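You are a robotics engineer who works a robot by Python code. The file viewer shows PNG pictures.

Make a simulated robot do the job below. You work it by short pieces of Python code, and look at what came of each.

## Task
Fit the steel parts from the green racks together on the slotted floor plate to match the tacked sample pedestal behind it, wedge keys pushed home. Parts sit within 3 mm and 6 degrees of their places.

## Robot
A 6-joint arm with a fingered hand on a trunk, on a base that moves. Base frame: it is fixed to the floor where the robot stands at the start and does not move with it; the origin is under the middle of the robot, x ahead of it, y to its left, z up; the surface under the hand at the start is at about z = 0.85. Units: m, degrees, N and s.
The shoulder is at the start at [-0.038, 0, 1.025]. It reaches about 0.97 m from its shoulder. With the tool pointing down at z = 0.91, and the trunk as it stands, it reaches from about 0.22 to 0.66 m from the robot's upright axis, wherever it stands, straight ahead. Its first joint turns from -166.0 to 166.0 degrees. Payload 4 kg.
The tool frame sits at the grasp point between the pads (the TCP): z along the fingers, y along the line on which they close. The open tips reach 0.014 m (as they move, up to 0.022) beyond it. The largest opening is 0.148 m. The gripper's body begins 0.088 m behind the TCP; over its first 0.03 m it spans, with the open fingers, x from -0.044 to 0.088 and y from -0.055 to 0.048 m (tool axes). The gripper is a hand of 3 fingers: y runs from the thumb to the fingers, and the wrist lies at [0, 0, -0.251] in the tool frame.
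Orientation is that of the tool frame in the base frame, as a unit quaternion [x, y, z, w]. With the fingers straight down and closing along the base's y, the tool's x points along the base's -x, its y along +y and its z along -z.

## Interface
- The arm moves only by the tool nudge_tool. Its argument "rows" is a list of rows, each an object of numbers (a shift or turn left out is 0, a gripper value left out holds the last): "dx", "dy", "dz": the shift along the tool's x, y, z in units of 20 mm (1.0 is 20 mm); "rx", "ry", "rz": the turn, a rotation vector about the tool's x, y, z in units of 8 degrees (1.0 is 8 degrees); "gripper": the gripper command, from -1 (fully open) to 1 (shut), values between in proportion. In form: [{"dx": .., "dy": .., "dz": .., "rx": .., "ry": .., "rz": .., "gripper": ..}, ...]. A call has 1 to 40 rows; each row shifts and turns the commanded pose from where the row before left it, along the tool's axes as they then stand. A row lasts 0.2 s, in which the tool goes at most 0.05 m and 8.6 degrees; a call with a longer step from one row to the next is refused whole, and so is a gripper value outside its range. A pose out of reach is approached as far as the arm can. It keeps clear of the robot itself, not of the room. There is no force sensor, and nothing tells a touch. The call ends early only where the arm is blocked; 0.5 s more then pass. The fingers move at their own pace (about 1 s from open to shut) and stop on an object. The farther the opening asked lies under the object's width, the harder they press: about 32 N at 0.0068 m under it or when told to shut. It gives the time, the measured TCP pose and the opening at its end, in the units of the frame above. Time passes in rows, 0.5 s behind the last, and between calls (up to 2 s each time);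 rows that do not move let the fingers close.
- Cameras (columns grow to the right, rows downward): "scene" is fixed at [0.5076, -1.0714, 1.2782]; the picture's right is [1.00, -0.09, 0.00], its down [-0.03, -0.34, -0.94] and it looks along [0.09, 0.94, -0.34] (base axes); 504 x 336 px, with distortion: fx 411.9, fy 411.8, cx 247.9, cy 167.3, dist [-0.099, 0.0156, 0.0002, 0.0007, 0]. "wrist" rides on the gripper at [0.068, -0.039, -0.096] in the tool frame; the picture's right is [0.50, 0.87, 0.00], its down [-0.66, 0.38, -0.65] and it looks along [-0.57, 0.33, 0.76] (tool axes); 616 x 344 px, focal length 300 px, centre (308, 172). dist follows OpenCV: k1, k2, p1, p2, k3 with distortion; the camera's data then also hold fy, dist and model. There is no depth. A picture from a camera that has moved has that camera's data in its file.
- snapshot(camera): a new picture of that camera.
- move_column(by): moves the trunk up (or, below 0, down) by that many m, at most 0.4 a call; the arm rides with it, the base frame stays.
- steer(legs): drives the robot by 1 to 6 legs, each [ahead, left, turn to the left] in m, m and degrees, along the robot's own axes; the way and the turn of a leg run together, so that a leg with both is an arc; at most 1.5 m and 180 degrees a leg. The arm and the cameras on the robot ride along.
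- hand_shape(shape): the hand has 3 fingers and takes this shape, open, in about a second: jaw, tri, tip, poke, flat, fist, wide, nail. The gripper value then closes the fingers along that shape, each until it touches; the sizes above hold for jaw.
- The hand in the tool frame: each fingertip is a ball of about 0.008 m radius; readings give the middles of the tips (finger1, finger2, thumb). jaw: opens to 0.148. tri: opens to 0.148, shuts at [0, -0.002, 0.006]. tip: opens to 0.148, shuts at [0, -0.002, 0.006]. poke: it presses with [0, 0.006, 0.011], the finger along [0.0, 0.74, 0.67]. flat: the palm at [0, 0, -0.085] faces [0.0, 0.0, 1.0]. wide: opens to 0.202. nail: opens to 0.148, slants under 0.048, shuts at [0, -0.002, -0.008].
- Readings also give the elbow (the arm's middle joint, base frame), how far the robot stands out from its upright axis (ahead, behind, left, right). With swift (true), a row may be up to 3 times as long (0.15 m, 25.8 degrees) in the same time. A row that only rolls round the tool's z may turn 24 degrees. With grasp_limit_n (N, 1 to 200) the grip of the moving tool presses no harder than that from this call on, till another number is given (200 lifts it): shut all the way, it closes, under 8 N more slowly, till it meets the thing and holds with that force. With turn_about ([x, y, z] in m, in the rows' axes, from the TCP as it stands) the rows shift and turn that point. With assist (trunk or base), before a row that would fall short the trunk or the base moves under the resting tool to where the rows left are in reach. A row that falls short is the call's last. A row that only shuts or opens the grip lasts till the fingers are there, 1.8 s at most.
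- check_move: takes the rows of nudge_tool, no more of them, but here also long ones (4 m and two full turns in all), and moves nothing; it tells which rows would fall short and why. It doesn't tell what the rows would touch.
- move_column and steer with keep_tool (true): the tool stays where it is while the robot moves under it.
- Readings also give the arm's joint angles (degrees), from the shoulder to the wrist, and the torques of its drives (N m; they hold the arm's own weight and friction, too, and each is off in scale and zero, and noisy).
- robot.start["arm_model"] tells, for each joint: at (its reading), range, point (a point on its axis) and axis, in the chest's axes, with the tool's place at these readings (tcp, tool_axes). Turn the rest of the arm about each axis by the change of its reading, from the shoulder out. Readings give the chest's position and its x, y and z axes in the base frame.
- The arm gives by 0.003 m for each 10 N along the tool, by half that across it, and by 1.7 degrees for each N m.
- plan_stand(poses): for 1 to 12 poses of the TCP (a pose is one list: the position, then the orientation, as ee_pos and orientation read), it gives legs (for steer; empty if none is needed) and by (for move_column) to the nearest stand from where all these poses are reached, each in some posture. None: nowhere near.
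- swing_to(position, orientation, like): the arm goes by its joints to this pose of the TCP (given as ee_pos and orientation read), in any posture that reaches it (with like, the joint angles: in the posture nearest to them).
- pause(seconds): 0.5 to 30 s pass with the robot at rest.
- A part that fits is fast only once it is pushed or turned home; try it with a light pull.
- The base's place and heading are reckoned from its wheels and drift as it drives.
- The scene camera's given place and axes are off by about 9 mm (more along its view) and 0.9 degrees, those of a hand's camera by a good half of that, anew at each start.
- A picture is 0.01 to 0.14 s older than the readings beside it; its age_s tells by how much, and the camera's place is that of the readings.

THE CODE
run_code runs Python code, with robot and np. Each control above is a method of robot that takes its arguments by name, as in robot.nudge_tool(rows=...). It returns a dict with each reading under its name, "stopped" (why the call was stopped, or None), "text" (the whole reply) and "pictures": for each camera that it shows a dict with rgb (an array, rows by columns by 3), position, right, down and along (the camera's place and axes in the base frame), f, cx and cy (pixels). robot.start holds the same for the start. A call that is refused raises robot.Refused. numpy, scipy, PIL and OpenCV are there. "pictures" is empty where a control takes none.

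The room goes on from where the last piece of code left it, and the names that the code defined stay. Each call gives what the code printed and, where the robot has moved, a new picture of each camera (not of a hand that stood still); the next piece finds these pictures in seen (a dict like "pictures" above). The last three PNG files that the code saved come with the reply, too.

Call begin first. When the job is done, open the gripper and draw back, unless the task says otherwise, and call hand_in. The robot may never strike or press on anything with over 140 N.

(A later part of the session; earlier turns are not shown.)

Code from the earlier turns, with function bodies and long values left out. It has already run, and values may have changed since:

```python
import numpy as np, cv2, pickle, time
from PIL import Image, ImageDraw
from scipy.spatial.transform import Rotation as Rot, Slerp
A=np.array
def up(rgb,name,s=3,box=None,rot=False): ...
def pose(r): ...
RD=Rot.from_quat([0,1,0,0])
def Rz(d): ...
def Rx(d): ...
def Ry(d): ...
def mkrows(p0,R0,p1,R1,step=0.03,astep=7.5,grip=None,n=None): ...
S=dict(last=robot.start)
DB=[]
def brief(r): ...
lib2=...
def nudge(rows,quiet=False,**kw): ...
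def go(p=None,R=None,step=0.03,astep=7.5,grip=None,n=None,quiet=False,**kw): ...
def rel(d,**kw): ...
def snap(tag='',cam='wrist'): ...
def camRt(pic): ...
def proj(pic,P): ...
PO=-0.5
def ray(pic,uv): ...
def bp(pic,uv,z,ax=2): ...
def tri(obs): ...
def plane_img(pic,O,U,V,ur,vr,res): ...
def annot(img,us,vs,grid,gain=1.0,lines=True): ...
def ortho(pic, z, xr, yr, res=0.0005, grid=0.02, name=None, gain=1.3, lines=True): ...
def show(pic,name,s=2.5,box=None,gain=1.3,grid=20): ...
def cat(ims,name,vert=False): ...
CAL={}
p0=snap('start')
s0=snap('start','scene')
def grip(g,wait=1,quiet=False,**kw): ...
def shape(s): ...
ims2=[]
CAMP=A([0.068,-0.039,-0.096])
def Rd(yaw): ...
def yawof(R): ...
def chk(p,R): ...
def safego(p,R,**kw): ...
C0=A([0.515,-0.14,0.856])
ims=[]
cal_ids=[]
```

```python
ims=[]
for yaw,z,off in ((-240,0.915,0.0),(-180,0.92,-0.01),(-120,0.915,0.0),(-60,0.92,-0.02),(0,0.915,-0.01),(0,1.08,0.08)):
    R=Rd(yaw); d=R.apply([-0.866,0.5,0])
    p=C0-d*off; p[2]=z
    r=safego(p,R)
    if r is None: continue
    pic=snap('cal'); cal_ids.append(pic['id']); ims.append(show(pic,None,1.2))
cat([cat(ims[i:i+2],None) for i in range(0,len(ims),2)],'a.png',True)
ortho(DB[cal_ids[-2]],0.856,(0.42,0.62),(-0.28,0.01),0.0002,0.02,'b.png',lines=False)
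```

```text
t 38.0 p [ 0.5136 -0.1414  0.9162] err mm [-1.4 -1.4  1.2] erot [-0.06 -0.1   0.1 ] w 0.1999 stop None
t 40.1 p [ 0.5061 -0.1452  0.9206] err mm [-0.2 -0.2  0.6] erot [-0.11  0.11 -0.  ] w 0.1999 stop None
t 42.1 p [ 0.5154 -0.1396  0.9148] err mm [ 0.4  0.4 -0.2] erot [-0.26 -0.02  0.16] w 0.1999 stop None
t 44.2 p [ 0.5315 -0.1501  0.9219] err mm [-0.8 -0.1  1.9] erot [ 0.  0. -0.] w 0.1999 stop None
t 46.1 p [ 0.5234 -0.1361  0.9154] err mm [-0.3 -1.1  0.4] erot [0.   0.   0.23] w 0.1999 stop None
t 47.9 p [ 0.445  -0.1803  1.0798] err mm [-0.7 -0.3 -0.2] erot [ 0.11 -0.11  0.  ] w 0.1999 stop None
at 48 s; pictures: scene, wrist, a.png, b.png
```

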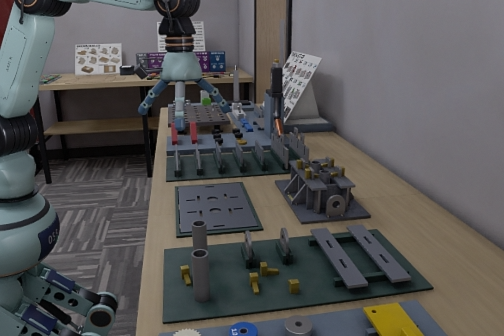

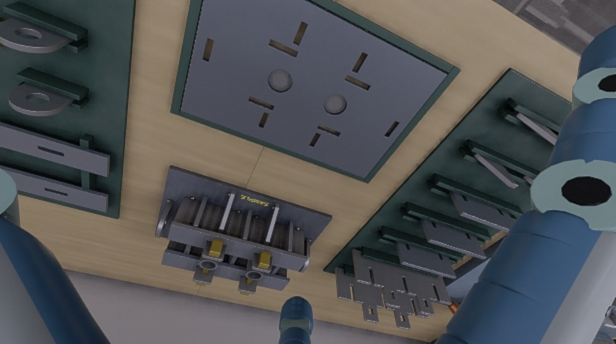

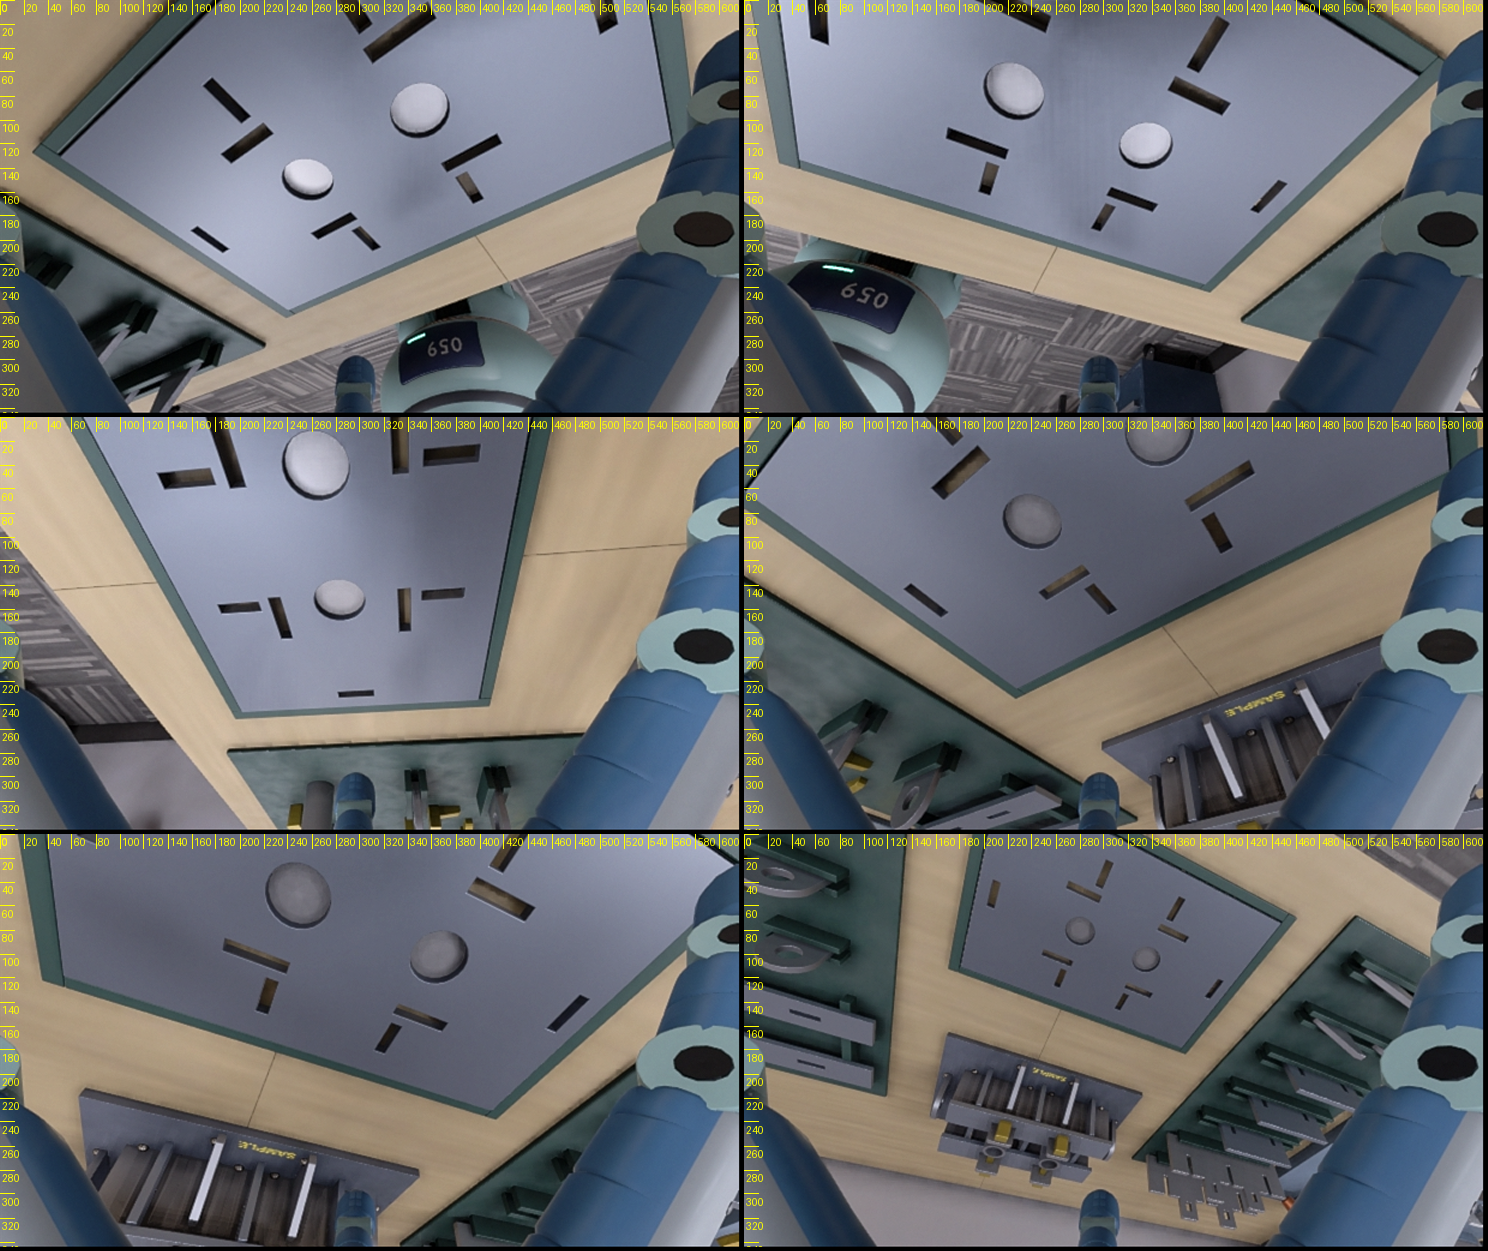

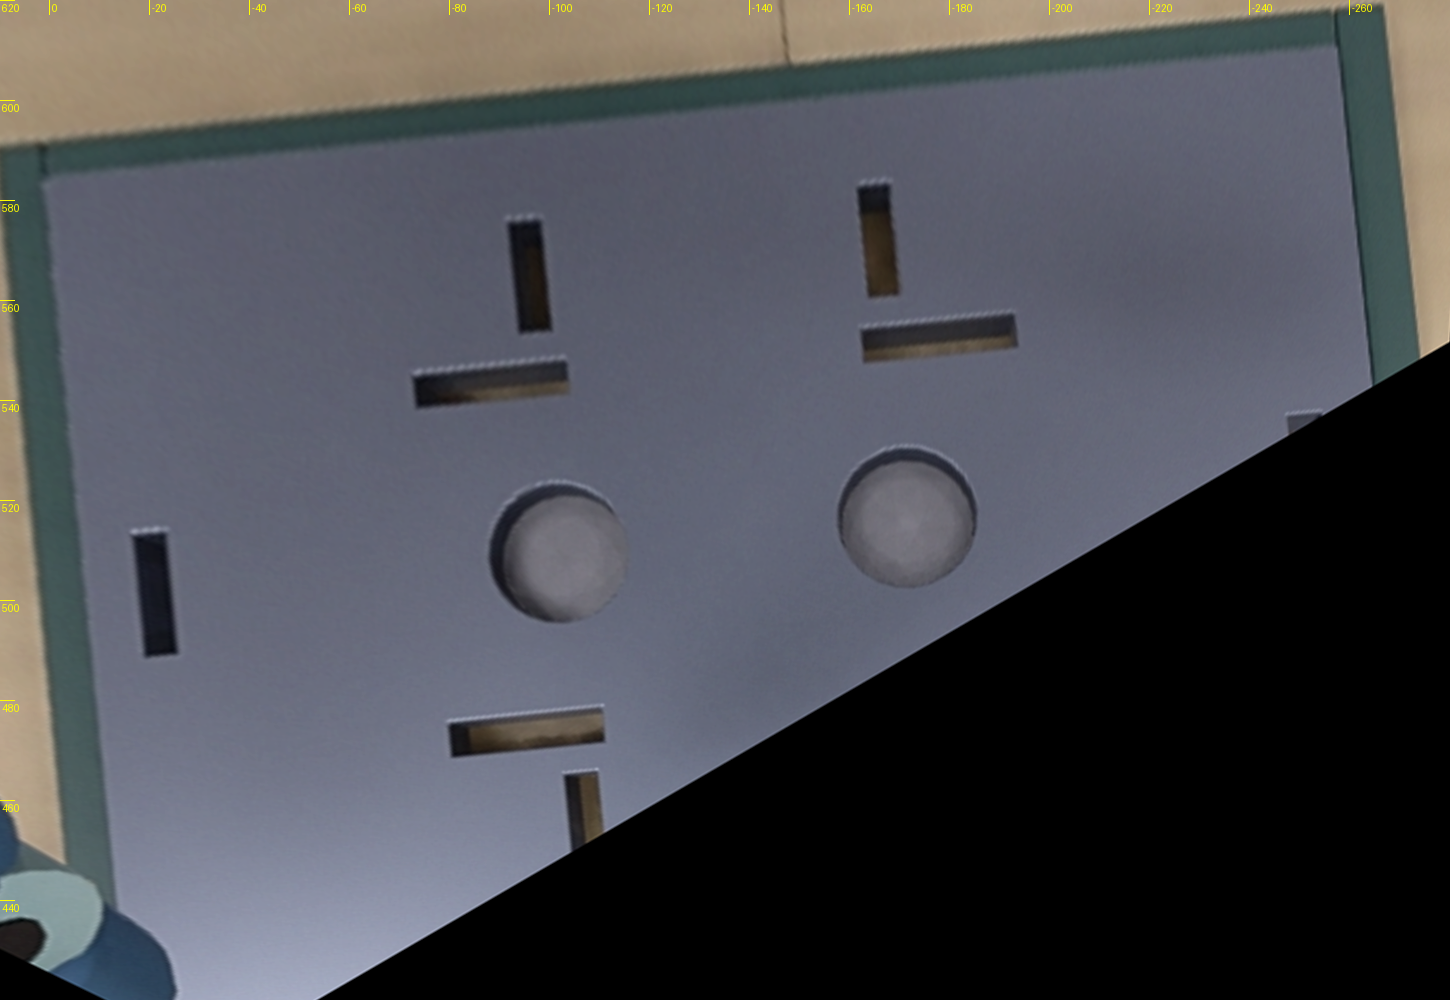

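```python
from scipy.optimize import least_squares
from scipy import ndimage as ndi
PL=dict(o=A([0.513,-0.137,0.856]),yaw=4.4)
def W(P): return PL['o']+Rz(PL['yaw']).apply(A(P,float).reshape(-1,3)).reshape(np.shape(P))
def Wi(P): return Rz(-PL['yaw']).apply((A(P,float)-PL['o']).reshape(-1,3)).reshape(np.shape(P))
def slots(q=(0.0355,0.045,0.055,0.035,0.117)):
    L=[]
    for sx in(-1,1):
        for sy in(-1,1): L.append((sx*q[0],sy*q[1],0.007,0.031))
    for sx in(-1,1):
        for sy in(-1,1): L.append((sx*q[2],sy*q[3],0.023,0.007))
    for sy in(-1,1): L.append((0,sy*q[4],0.025,0.007))
    return L
def portho(pic,z,xr,yr,res=0.0003,grid=0.01,name=None,gain=1.3,lines=False,raw=False):
    R=Rz(PL['yaw'])
    img,us,vs=plane_img(pic,PL['o']+[0,0,z],R.apply([0,1,0]),R.apply([1,0,0]),(yr[1],yr[0]),(xr[1],xr[0]),res)
    if raw: return img,us,vs
    im=annot(img,us,vs,grid,gain,lines)
    if name: im.save(name)
    return im
def detect_slots(pic,Q=None,tol=0.009):
    res=0.00025
    img,us,vs=portho(pic,0,(-0.085,0.085),(-0.128,0.128),res,raw=True)
    valid=ndi.binary_erosion(img.sum(2)>0,iterations=8)
    b=img[...,2].astype(np.float32)
    bg=cv2.medianBlur(img[...,2],81).astype(np.float32)+1
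    ratio=b/bg
    m=(ratio<0.8)
    m=ndi.binary_opening(m,iterations=2)
    lab,n=ndi.label(m); out={}
    SL=slots(Q) if Q is not None else slots()
    for k,sl in enumerate(ndi.find_objects(lab)):
        mm=lab==k+1; a=mm.sum()*res*res
        if a<0.0001 or a>0.00032 or (mm&~valid).any(): continue
        ii,jj=np.nonzero(mm); X=vs[ii];Y=us[jj]
        c=A([X.mean(),Y.mean()]); sz=A([X.std(),Y.std()])*12**.5
        for j,s in enumerate(SL):
            if np.linalg.norm(c-s[:2])<tol and np.abs(sz-s[2:]).max()<0.0025:
                out[j]=(proj(pic,W([c[0],c[1],0])),c,sz)
    return out
OBS=[]
for i in [p0['id']]+cal_ids:
    o=detect_slots(DB[i]); print(i,len(o),np.round(np.mean([v[1]-slots()[j][:2] for j,v in o.items()],0)*1e3,1) if o else '', [np.round(v[2]*1e3,1).tolist() for v in o.values()][:4])
    OBS.append((i,o))
```

```text
0 10 [-0.  -0.5] [[22.3, 7.0], [22.0, 7.2], [6.1, 30.9], [6.3, 31.0]]
18 8 [1.3 6.3] [[22.8, 7.1], [22.7, 7.1], [6.8, 31.2], [6.6, 30.8]]
19 10 [-0.3 -3.2] [[22.3, 6.8], [22.4, 7.1], [6.5, 31.6], [6.7, 31.2]]
20 0  []
21 0  []
22 0  []
23 0  []
24 0  []
25 0  []
26 0  []
27 0  []
28 0  []
29 6 [-0.6  1. ] [[22.6, 6.9], [22.6, 7.1], [6.8, 31.2], [6.8, 31.1]]
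30 10 [ 0.1 -0.1] [[22.4, 7.0], [22.5, 7.1], [6.7, 31.0], [6.6, 30.7]]
at 48 s; pictures: none, as the robot has not moved
```

```python
def detect_slots(pic,Q=None,tol=0.025,ext=0.02):
    res=0.00025
    img,us,vs=portho(pic,0,(-0.07-ext,0.07+ext),(-0.124-ext,0.124+ext),res,raw=True)
    valid=ndi.binary_erosion(img.sum(2)>0,iterations=8)
    b=img[...,2].astype(np.float32)
    bg=cv2.medianBlur(img[...,2],81).astype(np.float32)+1
    ratio=b/bg
    m=(ratio<0.78)
    m=ndi.binary_opening(m,iterations=2)
    lab,n=ndi.label(m); cand=[]
    SL=slots(Q) if Q is not None else slots()
    for k,sl in enumerate(ndi.find_objects(lab)):
        mm=lab==k+1; a=mm.sum()*res*res
        if a<0.0001 or a>0.00032 or (mm&~valid).any(): continue
        ii,jj=np.nonzero(mm); X=vs[ii];Y=us[jj]
        c=A([X.mean(),Y.mean()]); sz=A([X.std(),Y.std()])*12**.5
        for j,s in enumerate(SL):
            if np.linalg.norm(c-s[:2])<tol and np.abs(sz-s[2:]).max()<0.0025:
                cand.append((j,c,sz,c-s[:2]))
    if not cand: return {}
    best=max(cand,key=lambda a:sum(np.linalg.norm(a[3]-b[3])<0.006 for b in cand))
    return {j:(proj(pic,W([c[0],c[1],0])),c,sz) for j,c,sz,d in cand if np.linalg.norm(d-best[3])<0.006}
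OBS=[]
for i in [p0['id']]+cal_ids:
    o=detect_slots(DB[i]); print(i,len(o),np.round(np.mean([v[1]-slots()[j][:2] for j,v in o.items()],0)*1e3,1) if o else '')
    OBS.append((i,o))
def rawcam(pic):
    Rc=np.stack([pic['right'],pic['down'],pic['along']],1); u,_,vt=np.linalg.svd(Rc); return u@vt,A(pic['position'],float)
def resid(x,det=False):
    c=x[:6]; o=x[6:9]; yaw=x[9]; q=x[10:15]; f=x[15]; pp=x[16:18]; rs=[]
    SL=slots(q)
    for n,(i,ob) in enumerate(OBS):
        pic=DB[i]; Rc,t=rawcam(pic); e=x[18+6*n:24+6*n]
        E=Rot.from_rotvec(e[3:]).as_matrix()
        t=pic['tp']+E@(t-pic['tp'])+e[:3]; Rc=E@Rc
        t=t+Rc@c[:3]; Rc=Rc@Rot.from_rotvec(c[3:]).as_matrix()
        for j,v in ob.items():
            P=o+Rz(yaw).apply([SL[j][0],SL[j][1],0]); qq=(P-t)@Rc
            rs+=list((f*qq[:2]/qq[2]+A([308,172])+PO+pp-v[0])/0.25)
    if det: return A(rs)*0.25
    for n in range(len(OBS)):
        e=x[18+6*n:24+6*n]; rs+=list(e[:3]/0.0004)+list(e[3:]/np.radians(0.1))
    rs+=list(c[:3]/0.005)+list(c[3:]/0.01)+[(f-300)/FS]+list(pp/0.5)
    return A(rs)
FS=0.01
x0=np.r_[np.zeros(6),PL['o'],PL['yaw'],0.0355,0.045,0.055,0.035,0.117,300,0,0,np.zeros(6*len(OBS))]
for FS in (3,0.01):
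    sol=least_squares(resid,x0,x_scale='jac',loss='soft_l1'); x=sol.x
    print('cam',x[:3]*1e3,np.degrees(x[3:6]),'plate',x[6:10],'q',x[10:15]*1e3,'f',x[15:18],'rms',resid(x,True).std(),sol.cost)
    print(np.sqrt(np.diag(np.linalg.inv(sol.jac.T@sol.jac)))[:18]*1e3)
E=x[18:].reshape(-1,6); print(np.c_[E[:,:3]*1e3,np.degrees(E[:,3:])].round(2))
```

```text
0 10 [-0.  -0.5]
18 8 [1.3 6.3]
19 10 [-0.3 -3.2]
20 10 [-8.8 -8.1]
21 9 [-17.4  -6.7]
22 7 [-18.8   1. ]
23 0 
24 4 [-14.4  11.5]
25 2 [-14.3  13. ]
26 3 [-20.5   5.5]
27 6 [-17.9  -6.5]
28 5 [-7.1 -8. ]
29 6 [-0.6  1. ]
30 10 [ 0.1 -0.1]
cam [ 6.7173 -9.451  -4.1563] [-0.0333  0.1208 -0.201 ] plate [ 0.5021 -0.1354  0.8514  5.2738] q [ 35.1093  45.1759  55.8139  35.167  116.3288] f [300.6517  -0.0391  -0.0381] rms 0.09476226623544169 52.007012518344126
[   0.5567    5.8596    6.7517    2.0929    3.0344    3.5336    0.2096    0.1941    8.964   253.1145    0.1348    0.1713    0.2101    0.1344    0.447
 1081.0675  375.425   476.3995]
cam [ 6.6765 -9.3416 -4.0907] [-0.0189  0.1435 -0.222 ] plate [ 0.5021 -0.1354  0.8515  5.3016] q [ 35.1614  45.2418  55.896   35.2177 116.518 ] f [300.0001  -0.0238  -0.1562] rms 0.09564959961054617 52.18885614863365
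[  0.5542   5.8008   6.6838   2.1196   2.9757   3.4979   0.2012   0.1944   8.8759 250.1466   0.1042   0.1329   0.1614   0.1055   0.3209   9.9999 374.0319
 459.6567]
[[-0.11  0.06 -0.07  0.02  0.05 -0.  ]
 [-0.43 -0.45 -0.69 -0.04  0.19 -0.01]
 [-0.4   0.11 -0.2   0.04  0.04 -0.04]
 [ 0.57 -0.06  0.61  0.03 -0.05  0.12]
 [ 1.02 -0.12  0.16 -0.02 -0.06  0.09]
 [-1.69 -0.28  0.61 -0.1   0.24  0.35]
 [ 0.    0.    0.    0.    0.   -0.  ]
 [ 0.25  1.2   0.13  0.11 -0.02 -0.08]
 [ 0.02 -0.16  1.29  0.03 -0.01  0.02]
 [-0.53 -0.03 -0.28  0.05  0.02 -0.05]
 [ 0.15  0.85 -0.34  0.06  0.   -0.04]
 [-0.08  0.67  0.25 -0.02  0.01  0.05]
 [ 0.72 -0.49 -0.91  0.   -0.01 -0.79]
 [ 0.06 -0.06 -0.09 -0.01 -0.01 -0.02]]
at 48 s; pictures: none, as the robot has not moved
```

```python
for i in [p0['id']]+cal_ids:
    pic=DB[i]; Rc,t=rawcam(pic); Rm=pic['tR'].as_matrix()
    M=Rm.T@Rc
    if i==0: M0=M
    print(i,np.round(Rm.T@(t-pic['tp'])*1e3,2),np.degrees(Rot.from_matrix(M@M0.T).as_rotvec()).round(2),pic['age_s'],pic['state']['robot x, y, heading'],pic['state']['chest position'])
print(M0)
for k in range(4):
    r=robot.pause(seconds=0.5); S['last']=r; print(r['ee_pos'],r['orientation'],r['joint angles'],r['robot x, y, heading'],r['joint torques'])
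    pic=snap(); print(pic['position'])
```

```text
0 [ 69.8 -38.  -96.5] [0. 0. 0.] 0.099 [0.0007, -0.0005, -0.1] [-0.067, 0.0003, 1.031]
18 [ 67.72 -36.3  -96.21] [ 0.1   0.12 -0.03] 0.108 [0.0007, -0.0005, -0.1] [-0.067, 0.0003, 1.031]
19 [ 67.93 -37.6  -97.39] [-0.07  0.06 -0.09] 0.111 [0.0007, -0.0005, -0.1] [-0.067, 0.0004, 1.031]
20 [ 69.81 -39.77 -94.83] [-0.01 -0.04 -0.  ] 0.098 [0.0007, -0.0005, -0.1] [-0.067, 0.0003, 1.031]
21 [ 68.58 -40.81 -96.25] [0.07 0.19 0.24] 0.117 [0.0007, -0.0005, -0.1] [-0.0669, 0.0003, 1.031]
22 [ 69.91 -40.37 -95.17] [ 0.03  0.03 -0.  ] 0.087 [0.0007, -0.0005, -0.1] [-0.0666, 0.0002, 1.031]
23 [ 66.19 -41.2  -95.44] [0.21 0.15 0.03] 0.09 [0.0007, -0.0005, -0.1] [-0.067, 0.0003, 1.031]
24 [ 67.7  -37.17 -96.14] [ 0.05  0.07 -0.1 ] 0.093 [0.0007, -0.0005, -0.1] [-0.0669, 0.0003, 1.031]
25 [ 65.02 -38.79 -95.75] [0.1  0.11 0.06] 0.112 [0.0007, -0.0005, -0.1] [-0.067, 0.0003, 1.031]
26 [ 66.5  -40.9  -98.42] [0.14 0.08 0.09] 0.099 [0.0007, -0.0005, -0.1] [-0.067, 0.0003, 1.031]
27 [ 67.21 -40.14 -96.45] [ 0.05  0.09 -0.05] 0.086 [0.0007, -0.0005, -0.1] [-0.0669, 0.0003, 1.031]
28 [ 68.96 -39.05 -94.  ] [-0.04  0.1   0.03] 0.106 [0.0007, -0.0005, -0.1] [-0.067, 0.0004, 1.031]
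29 [ 69.55 -36.42 -97.2 ] [-0.08  0.08  0.04] 0.11 [0.0007, -0.0005, -0.1] [-0.0669, 0.0003, 1.031]
30 [ 69.11 -37.01 -96.91] [-0.03  0.03  0.02] 0.113 [0.0007, -0.0005, -0.1] [-0.0668, 0.0003, 1.031]
[[ 0.4998 -0.6541 -0.5677]
 [ 0.8661  0.3778  0.3273]
 [ 0.0004 -0.6553  0.7554]]
[0.445, -0.1802, 1.0797] [0.0, 1.0, 0.001, 0.0] [23.4, 10.9, 0.0, 80.3, 4.5, 78.9, -113.8] [0.0007, -0.0005, -0.1] [-0.15, -16.03, -1.2, -6.88, 0.15, 0.09, 0.1]
[ 0.3759 -0.2173  1.1765]
[0.445, -0.1802, 1.0796] [0.0, 1.0, 0.001, 0.0] [23.4, 10.9, 0.0, 80.3, 4.5, 78.9, -113.8] [0.0007, -0.0005, -0.1] [0.01, -16.22, -1.37, -6.89, 0.15, 0.05, 0.08]
[ 0.3759 -0.2173  1.1765]
[0.4449, -0.1801, 1.0796] [0.0, 1.0, 0.001, 0.0] [23.4, 10.9, 0.0, 80.3, 4.5, 78.9, -113.8] [0.0007, -0.0005, -0.1] [0.19, -16.3, -1.27, -6.85, 0.15, 0.07, 0.07]
[ 0.3759 -0.2173  1.1765]
[0.4449, -0.1802, 1.0796] [0.0, 1.0, 0.001, 0.0] [23.4, 10.9, 0.0, 80.3, 4.5, 78.9, -113.8] [0.0007, -0.0005, -0.1] [0.23, -16.13, -1.44, -6.81, 0.17, 0.06, 0.07]
[ 0.3759 -0.2173  1.1765]
at 50 s; pictures: scene, wrist
```

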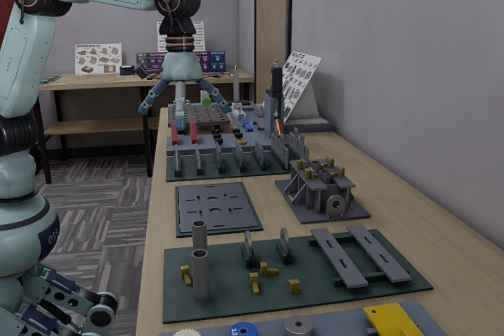

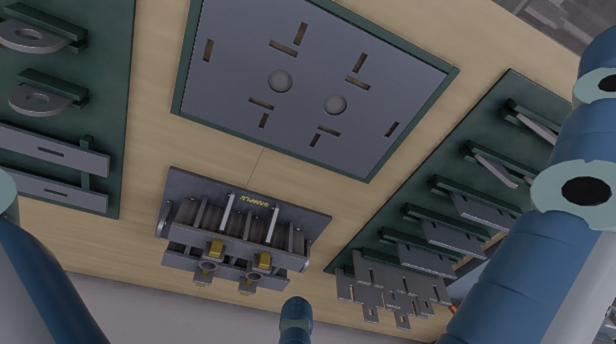

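```python
DB[0]['cp'],DB[0]['cR']=A([0.368,-0.1246,1.1028]),RD
k=0
for yaw,z,off in [(y,z,0.06) for y,z in ((30,1.0),(-15,1.02),(-60,0.99),(-105,1.02),(-150,0.99),(-195,1.02),(-240,0.99))]+list(((-240,0.915,0.0),(-180,0.92,-0.01),(-120,0.915,0.0),(-60,0.92,-0.02),(0,0.915,-0.01),(0,1.08,0.08))):
    R=Rd(yaw); d=R.apply([-0.866,0.5,0]); p=C0-d*off; p[2]=z
    DB[cal_ids[k]]['cp'],DB[cal_ids[k]]['cR']=p,R; k+=1
def snap(tag='',cam='wrist',settle=False):
    if settle: S['last']=robot.pause(seconds=0.5)
    r=robot.snapshot(camera=cam); pic=dict(r['pictures'][cam])
    pic['tp'],pic['tR']=pose(S['last']); pic['tag']=tag; pic['cam']=cam; pic['state']={k:v for k,v in S['last'].items() if k not in('pictures','text')}
    pic['cp'],pic['cR']=S['cp'].copy(),S['cR']
    DB.append(pic); pic['id']=len(DB)-1
    return pic
ALONG=M0[:,2]
def lookpose(target,dist,yaw,tilt,roll=0):
    # tilt>0 turns the camera toward straight down
    R=Rd(yaw)*Rot.from_rotvec(M0[:,0]*np.radians(tilt))*Rot.from_rotvec(A([-0.866,0.5,0])*np.radians(roll))
    c=A(target)-R.apply(ALONG)*dist
    return c-R.apply(CAMP),R
p,R=lookpose(C0,0.3,0,30); print(p,R.apply(ALONG))
ims=[]
for yaw,tilt,dist,roll in ((0,30,0.3,0),(-30,-15,0.3,0),(-70,25,0.27,15),(-120,30,0.27,0),(-120,0,0.27,-25),(-180,30,0.27,0),(-120,10,0.25,25),(-90,0,0.22,0),(-90,0,0.3,0)):
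    p,R=lookpose(C0,dist,yaw,tilt,roll)
    low=min((p+R.apply(t))[2] for t in ([0.092,0.053,-0.008],[-0.092,0.053,-0.008],[0,-0.106,-0.01]))
    print(yaw,tilt,p,low)
    if low<0.905: continue
    r=safego(p,R)
    if r is None: continue
    pic=snap('cal',settle=True); cal_ids.append(pic['id']); ims.append(show(pic,None,1.0))
cat([cat(ims[i:i+2],None) for i in range(0,len(ims),2)],'a.png',True)
```

```text
[ 0.483  -0.1586  1.0282] [ 0.1646  0.0945 -0.9818]
0 30 [ 0.483  -0.1586  1.0282] 0.982053712137799
t 51.2 p [ 0.4819 -0.1576  1.0281] err mm [-1.1  1.  -0.1] erot [-0.13  0.2  -0.22] w 0.1999 stop None
-30 -15 [ 0.367  -0.1401  0.9516] 0.9455280969767671
t 53.7 p [ 0.3661 -0.1384  0.9508] err mm [-0.9  1.7 -0.8] erot [-0.2  -0.05 -0.21] w 0.1999 stop None
-70 25 [ 0.4623 -0.1324  0.9921] 0.9542300062796468
t 56.2 p [ 0.4614 -0.133   0.992 ] err mm [-0.9 -0.6 -0.1] erot [-0.06  0.26 -0.03] w 0.1999 stop None
-120 30 [ 0.5149 -0.1086  0.9988] 0.9525991128310782
t 58.4 p [ 0.5164 -0.1062  1.0007] err mm [1.5 2.4 1.9] erot [-0.21  0.12 -0.14] w 0.1999 stop None
-120 0 [ 0.5605 -0.0415  0.9539] 0.9222937099246201
t 60.7 p [ 0.5595 -0.0405  0.9542] err mm [-1.   1.   0.3] erot [ 0.21 -0.47 -0.15] w 0.1999 stop None
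-180 30 [ 0.5421 -0.1242  0.9988] 0.9525991128310782
t 63.8 p [ 0.5427 -0.1245  1.0001] err mm [ 0.6 -0.3  1.3] erot [ 0.14 -0.05 -0.32] w 0.1999 stop None
-120 10 [ 0.4757 -0.0705  0.9537] 0.9335745932426331
t 66.3 p [ 0.4777 -0.0709  0.9544] err mm [ 2.  -0.4  0.7] erot [ 0.01 -0.12 -0.22] w 0.1999 stop None
-90 0 [ 0.482  -0.0831  0.9262] 0.9341822833365482
t 68.5 p [ 0.4833 -0.082   0.9267] err mm [1.3 1.1 0.5] erot [ 0.24 -0.08  0.08] w 0.1999 stop None
-90 0 [ 0.4558 -0.0377  0.9866] 0.9946122045498386
t 70.0 p [ 0.4584 -0.0385  0.9875] err mm [ 2.6 -0.8  0.9] erot [ 0.16 -0.16 -0.  ] w 0.1999 stop None
at 70 s; pictures: scene, wrist, a.png
```

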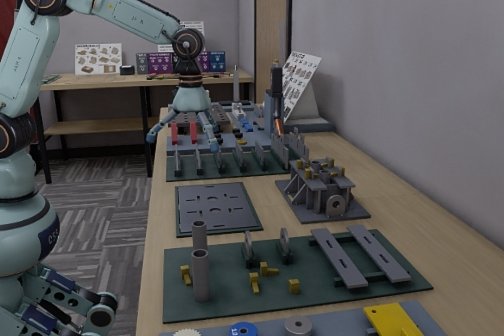

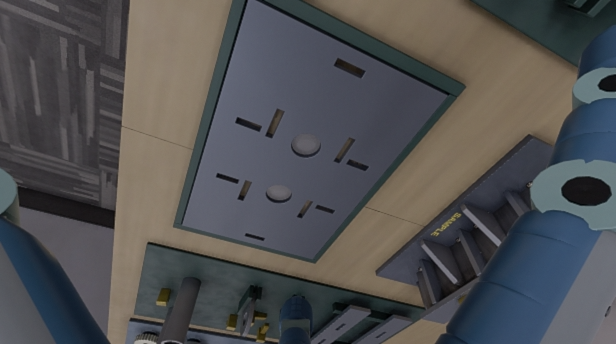

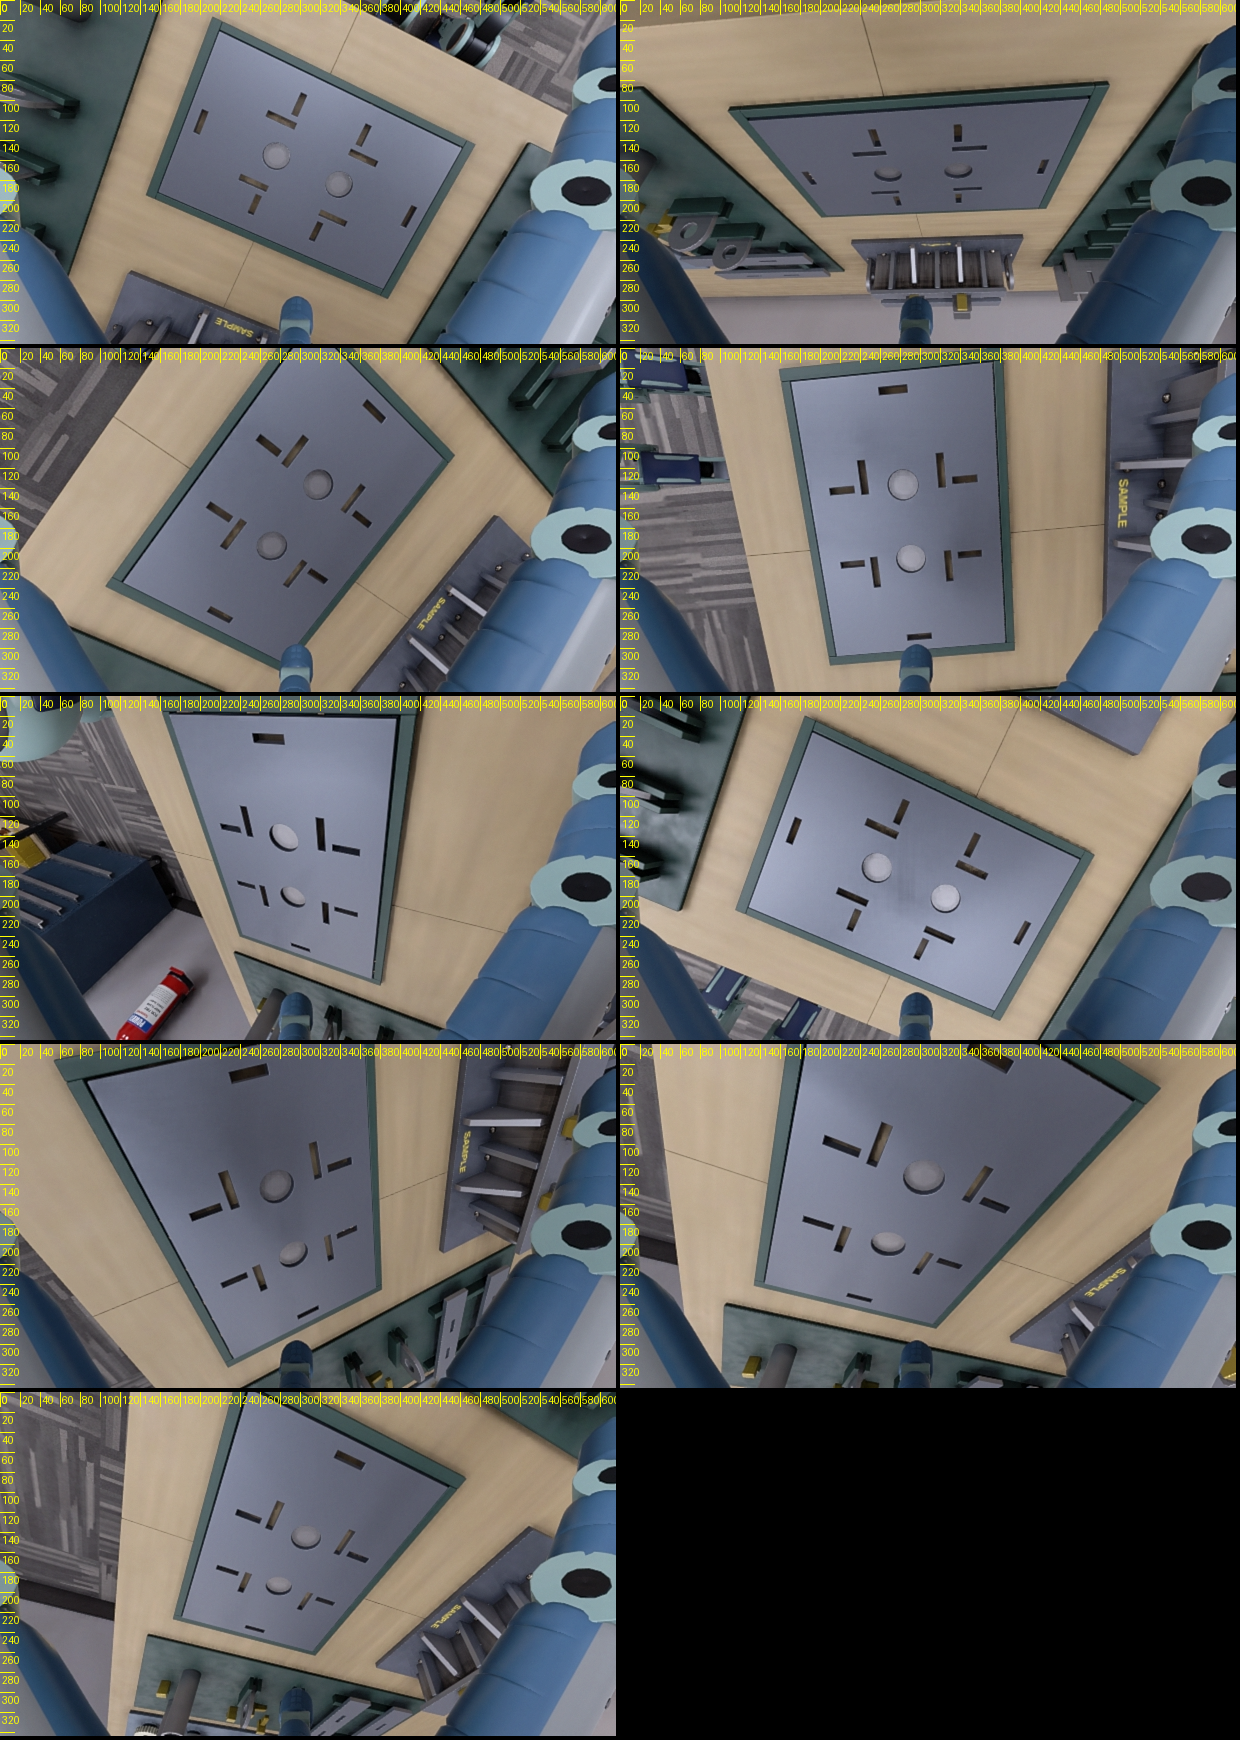

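```python
CAL['wrist']=x[:6].copy(); PL['o']=x[6:9].copy(); PL['yaw']=x[9]; Q=x[10:15].copy()
OBS=[]
for i in [p0['id']]+cal_ids:
    o=detect_slots(DB[i],Q,tol=0.012,ext=0.01); print(i,len(o),np.round(np.mean([v[1]-slots(Q)[j][:2] for j,v in o.items()],0)*1e3,1) if o else '',end=' | ')
    if len(o)>=3: OBS.append((i,o))
print()
MC=M0.copy()
def srcpose(pic,src):
    if src=='cmd': return pic['cp'],pic['cR'].as_matrix()
    if src=='read': return pic['tp'],pic['tR'].as_matrix()
    Rc,t=rawcam(pic); Rm=Rc@MC.T; return t-Rm@CAMP,Rm
def resid(x,det=False):
    c=x[:6]; o=x[6:9]; yaw=x[9]; q=x[10:15]; f=x[15]; pp=x[16:18]; rs=[]
    SL=A(slots(q)); SL[:,2]=0; PW=o+Rz(yaw).apply(SL[:,:3]); Rcal=Rot.from_rotvec(c[3:]).as_matrix()
    for n,(i,ob) in enumerate(OBS):
        pic=DB[i]; tp,Rm=srcpose(pic,SRC); e=x[18+6*n:24+6*n]
        Rm=Rot.from_rotvec(e[3:]).as_matrix()@Rm; tp=tp+e[:3]
        t=tp+Rm@(CAMP+c[:3]); Rc=Rm@MC@Rcal
        qq=(PW[list(ob)]-t)@Rc
        rs+=list(((f*qq[:,:2]/qq[:,2:]+A([308,172])+PO+pp-A([v[0] for v in ob.values()]))/0.15).ravel())
    if det: return A(rs)*0.15
    for n in range(len(OBS)):
        e=x[18+6*n:24+6*n]; rs+=list(e[:3]/0.0006)+list(e[3:]/np.radians(0.12))
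    rs+=list(c[:3]/0.01)+list(c[3:]/0.01)+[(f-300)/FS]+list(pp/0.5)
    return A(rs)
x0=np.r_[np.zeros(6),PL['o'],PL['yaw'],Q,300,0,0,np.zeros(6*len(OBS))]
SOL={}
for SRC in ('cmd','read','cam'):
    sol=least_squares(resid,x0,x_scale='jac',loss='soft_l1',f_scale=2); x=sol.x; SOL[SRC]=x
    print(SRC,'cam',x[:3]*1e3,np.degrees(x[3:6]),'plate',x[6:10],'q',x[10:15]*1e3,'f',x[15:18],'rms',resid(x,True).std(),sol.cost)
    E=x[18:].reshape(-1,6); E=np.c_[E[:,:3]*1e3,np.degrees(E[:,3:])]; print(E.std(0))
print(np.sqrt(np.diag(np.linalg.inv(sol.jac.T@sol.jac)))[:18]*1e3)
for SRC in ('cmd','cam'):
    E=SOL[SRC][18:].reshape(-1,6); E=np.c_[[i for i,_ in OBS],E[:,:3]*1e3,np.degrees(E[:,3:])]; print(E.round(2))
```

```text
0 10 [ 0.2 -0.3] | 18 8 [1.2 0.8] | 19 10 [ 0.5 -0.3] | 20 10 [-1.2  0.3] | 21 9 [-1.4  0.6] | 22 7 [2.3 1.3] | 23 0  | 24 4 [-0.3 -1.7] | 25 2 [ 0.5 -0.6] | 26 3 [ 0.6 -0.2] | 27 5 [-0.2 -1.1] | 28 5 [-0.2 -0.5] | 29 6 [-0.7  0.9] | 30 10 [-0.2  0.1] | 35 10 [-2.6 -1.2] | 36 10 [ 1.8 -0.4] | 37 10 [-0.2  1. ] | 38 9 [0.1 5. ] | 39 6 [-1.3  0.4] | 40 8 [2.9 1.7] | 41 9 [ 4.5 -0. ] | 42 9 [-0.5 -0.7] | 43 10 [-0.2 -0.5] | 
cmd cam [11.3432  1.2372 -1.5909] [ 0.0882  0.0651 -0.0376] plate [ 0.5036 -0.137   0.8559  5.2039] q [ 35.1066  45.2058  55.8067  35.1988 116.4051] f [300.      -0.2081  -0.2056] rms 0.07771801850945309 104.64911833660878
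[0.7904 0.5665 0.5767 0.1178 0.0794 0.1823]
read cam [11.1042  2.0698 -2.0122] [ 0.047  -0.0833  0.1704] plate [ 0.5035 -0.1368  0.8575  4.8719] q [ 34.9798  45.0459  55.609   35.0725 115.9891] f [300.0001  -0.0731  -0.1762] rms 0.07328919392234175 83.81374810802667
[0.4767 0.5134 0.6428 0.0392 0.0651 0.2098]
cam cam [11.7505  1.3522 -2.6299] [-0.0617  0.0114 -0.0183] plate [ 0.5022 -0.1354  0.8576  5.0718] q [ 35.085   45.1813  55.7815  35.1779 116.3453] f [300.      -0.1295  -0.0242] rms 0.0726437060463969 88.26756613535325
[0.6277 0.7    0.488  0.0632 0.0732 0.2004]
[  0.4188   0.3708   0.8263   1.1124   1.4831   1.7787   0.1806   0.1809   0.7028 120.7452   0.0855   0.1088   0.1349   0.0858   0.2765   9.9989 250.1669
 288.2831]
[[ 0.   -0.06 -0.17  0.09 -0.04 -0.01  0.05]
 [18.    1.41 -0.28  0.54  0.2   0.05 -0.  ]
 [19.   -0.34 -0.29  0.35 -0.16 -0.01  0.08]
 [20.   -0.96 -0.81 -0.78 -0.24  0.   -0.01]
 [21.   -0.36  1.27 -0.24  0.15  0.06 -0.14]
 [22.   -0.31  0.37  0.01  0.02  0.19  0.49]
 [24.   -0.72  0.36 -0.15 -0.01  0.03 -0.03]
 [26.   -0.83  0.24  0.99 -0.1   0.06 -0.05]
 [27.    0.76 -0.11 -0.21 -0.07  0.06  0.25]
 [28.   -0.21  0.08 -0.05 -0.03 -0.01  0.12]
 [29.    0.26 -0.64  0.43  0.07  0.04 -0.52]
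 [30.    0.12  0.18  0.29  0.09 -0.08  0.03]
 [35.   -0.58  0.7  -0.75 -0.01  0.08  0.01]
 [36.   -0.85  0.76 -0.72 -0.   -0.03  0.06]
 [37.   -0.32 -1.38 -0.35 -0.07  0.14  0.1 ]
 [38.    0.64  0.04  1.21 -0.08 -0.03 -0.06]
 [39.   -0.4   0.11 -1.19  0.13 -0.21 -0.03]
 [40.    0.15  0.24  0.31  0.07 -0.01 -0.03]
 [41.    0.84 -0.57  0.16  0.04  0.05 -0.22]
 [42.    2.08  0.08  0.45  0.19 -0.03 -0.03]
 [43.    1.11 -0.31 -0.41  0.22 -0.04 -0.05]]
[[ 0.    0.18  0.18 -0.21  0.01  0.03  0.01]
 [18.   -0.35 -0.71 -0.97  0.03  0.18  0.01]
 [19.   -0.45  0.03 -0.39  0.01 -0.   -0.04]
 [20.    0.75 -0.24  0.77  0.06  0.01  0.14]
 [21.    1.14 -0.19  0.13 -0.01 -0.04  0.12]
 [22.   -1.53 -0.34  0.67 -0.08  0.27  0.39]
 [24.    0.44  0.97  0.29  0.12 -0.03 -0.11]
 [26.   -0.57 -0.12 -0.75  0.05  0.03 -0.04]
 [27.    0.15  0.84 -0.2   0.07  0.06 -0.03]
 [28.   -0.29  0.49  0.47 -0.03  0.01  0.08]
 [29.    0.88 -0.82 -0.79 -0.01  0.03 -0.79]
 [30.    0.16 -0.14 -0.29 -0.02 -0.   -0.02]
 [35.   -0.2   0.01  0.55 -0.02  0.02  0.02]
 [36.    0.01 -0.02 -0.22  0.13 -0.04  0.03]
 [37.   -0.45  1.63  0.67  0.11  0.01  0.02]
 [38.    0.49 -1.66  0.16 -0.13 -0.04 -0.01]
 [39.   -0.62 -0.04  0.33 -0.06  0.04 -0.09]
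 [40.    0.07 -0.62 -0.01 -0.03  0.    0.01]
 [41.   -1.   -0.43 -0.47  0.03  0.11 -0.02]
 [42.    0.53  0.71  0.05  0.04  0.02  0.02]
 [43.    0.36  0.69  0.08  0.04 -0.04 -0.02]]
at 70 s; pictures: none, as the robot has not moved
```

```python
xm=np.mean([SOL[k][:18] for k in SOL],0)
CAMT=CAMP+xm[:3]; MCT=MC@Rot.from_rotvec(xm[3:6]).as_matrix(); PL['o']=xm[6:9].copy(); PL['yaw']=xm[9]; Q=A([0.035,0.045,0.0556,0.035,0.116])
PPO=xm[16:18]
def fusedpose(pic):
    ps=[srcpose(pic,s) for s in ('cmd','read','cam')]
    w=A([0.3,0.4,0.3]) if np.linalg.norm(ps[0][0]-ps[1][0])<0.004 else A([0,0.6,0.4])
    return sum(wi*p[0] for wi,p in zip(w,ps)),Rot.from_matrix([p[1] for p in ps]).mean(w).as_matrix()
def toolpose(pic):
    if 'fix' in pic: return pic['fix']
    if 'fused' not in pic: pic['fused']=fusedpose(pic)
    return pic['fused']
def camRt(pic):
    if pic['cam']=='wrist':
        tp,Rm=toolpose(pic); return Rm@MCT,tp+Rm@CAMT
    Rc,t=rawcam(pic)
    if 'scene' in CAL:
        c=CAL['scene']; t=t+Rc@c[:3]; Rc=Rc@Rot.from_rotvec(c[3:6]).as_matrix()
    return Rc,t
PO=-0.65
print(CAMT,PL)
def P7(p,R): return list(map(float,p))+list(map(float,R.as_quat()))
for nm,ps in dict(web=[P7([0.82,0.22,0.93],Rd(-85)),P7([0.82,0.22,1.05],Rd(-85))],strap=[P7([0.82,-0.42,0.87],Rd(-85)),P7([0.82,-0.42,1.0],Rd(-85))],
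   all=[P7([0.82,0.22,0.93],Rd(-85)),P7([0.82,-0.42,0.87],Rd(-85)),P7([0.82,-0.42,1.0],Rd(-85)),P7([0.42,-0.14,0.9],Rd(-85)),P7([0.39,0.12,0.9],Rd(-85))]).items():
    print(nm,robot.plan_stand(poses=ps)['text'])
for xx in (0.6,0.65,0.7,0.75): print(xx,chk([xx,-0.12,1.02],Rd(-30))[:300])
print(S['last']['stands out'])
```

```text
[ 0.0794 -0.0374 -0.0981] {'o': array([ 0.5031, -0.1364,  0.857 ]), 'yaw': np.float64(5.049221497424706)}
web legs: [[0.375, -0.075, 0.0], [0.0, 0.0, 15.0]]
by: -0.1
strap legs: [[0.375, -0.3, 0.0]]
by: -0.1
all legs: None
by: None
0.6 every row is in reach
fingertips at the last pose, as now bent (base frame): [[0.545, -0.024, 1.033], [0.708, -0.121, 1.031], [0.546, -0.214, 1.034]]
0.65 would fall short: row 3 (row 3: the arm is stretched; short by 0.018 m and 5.0 degrees; the last pose is in reach with the trunk moved by 0.05 m; with assist the robot looks for a place from which the rows are in reach)
fingertips at the last pose, as now bent (base frame): [[0.595, -0.024, 1.033], 
0.7 would fall short: row 3 (row 3: the arm is stretched; short by 0.066 m and 15.0 degrees; no clear posture reaches the last pose from here; it does with the base 0.2 m ahead and 0.0 to the left; it does with the tool turned by [8.0, -29.0, 0.0] degrees about the base axes; with assist the robot looks
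0.75 would fall short: row 2, 3 (row 2: the arm is stretched; short by 0.014 m and 2.0 degrees; no clear posture reaches the last pose from here; it does with the base 0.2 m ahead and 0.0 to the left; with assist the robot looks for a place from which the rows are in reach)
fingertips at the last pose, a
[0.525, 0.313, 0.358, 0.26]
at 70 s; pictures: scene, wrist
```

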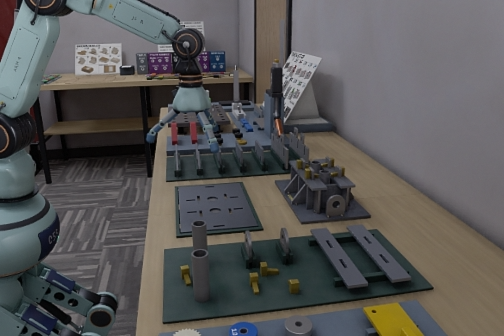

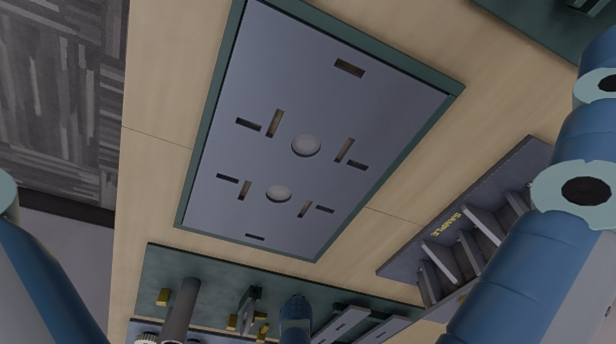

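```python
r=safego([0.42,-0.1,1.05],Rd(-60))
r=safego([0.26,-0.1,1.0],Rd(-25))
a=snap('under')
r=safego([0.26,-0.1,1.0],Rd(-25)*Rot.from_rotvec(M0[:,0]*np.radians(25)))
b=snap('under')
up(a['rgb'],'a.png',2,rot=True); up(b['rgb'],'b.png',2,rot=True)
ortho(b,0.0,(-0.2,1.0),(-0.9,0.8),0.0015,0.1,'c.png')
print(r['stands out'])
```

```text
t 71.7 p [ 0.4198 -0.1008  1.0496] err mm [-0.2 -0.8 -0.4] erot [-0.04  0.16 -0.  ] w 0.1999 stop None
t 73.6 p [ 0.2619 -0.1003  1.0002] err mm [ 1.9 -0.3  0.2] erot [ 0.    0.   -0.07] w 0.1999 stop None
t 74.9 p [ 0.2602 -0.0999  1.0004] err mm [0.2 0.1 0.4] erot [-0.19  0.12  0.08] w 0.1999 stop None
[0.425, 0.313, 0.358, 0.26]
at 75 s; pictures: scene, wrist, a.png, b.png, c.png
```

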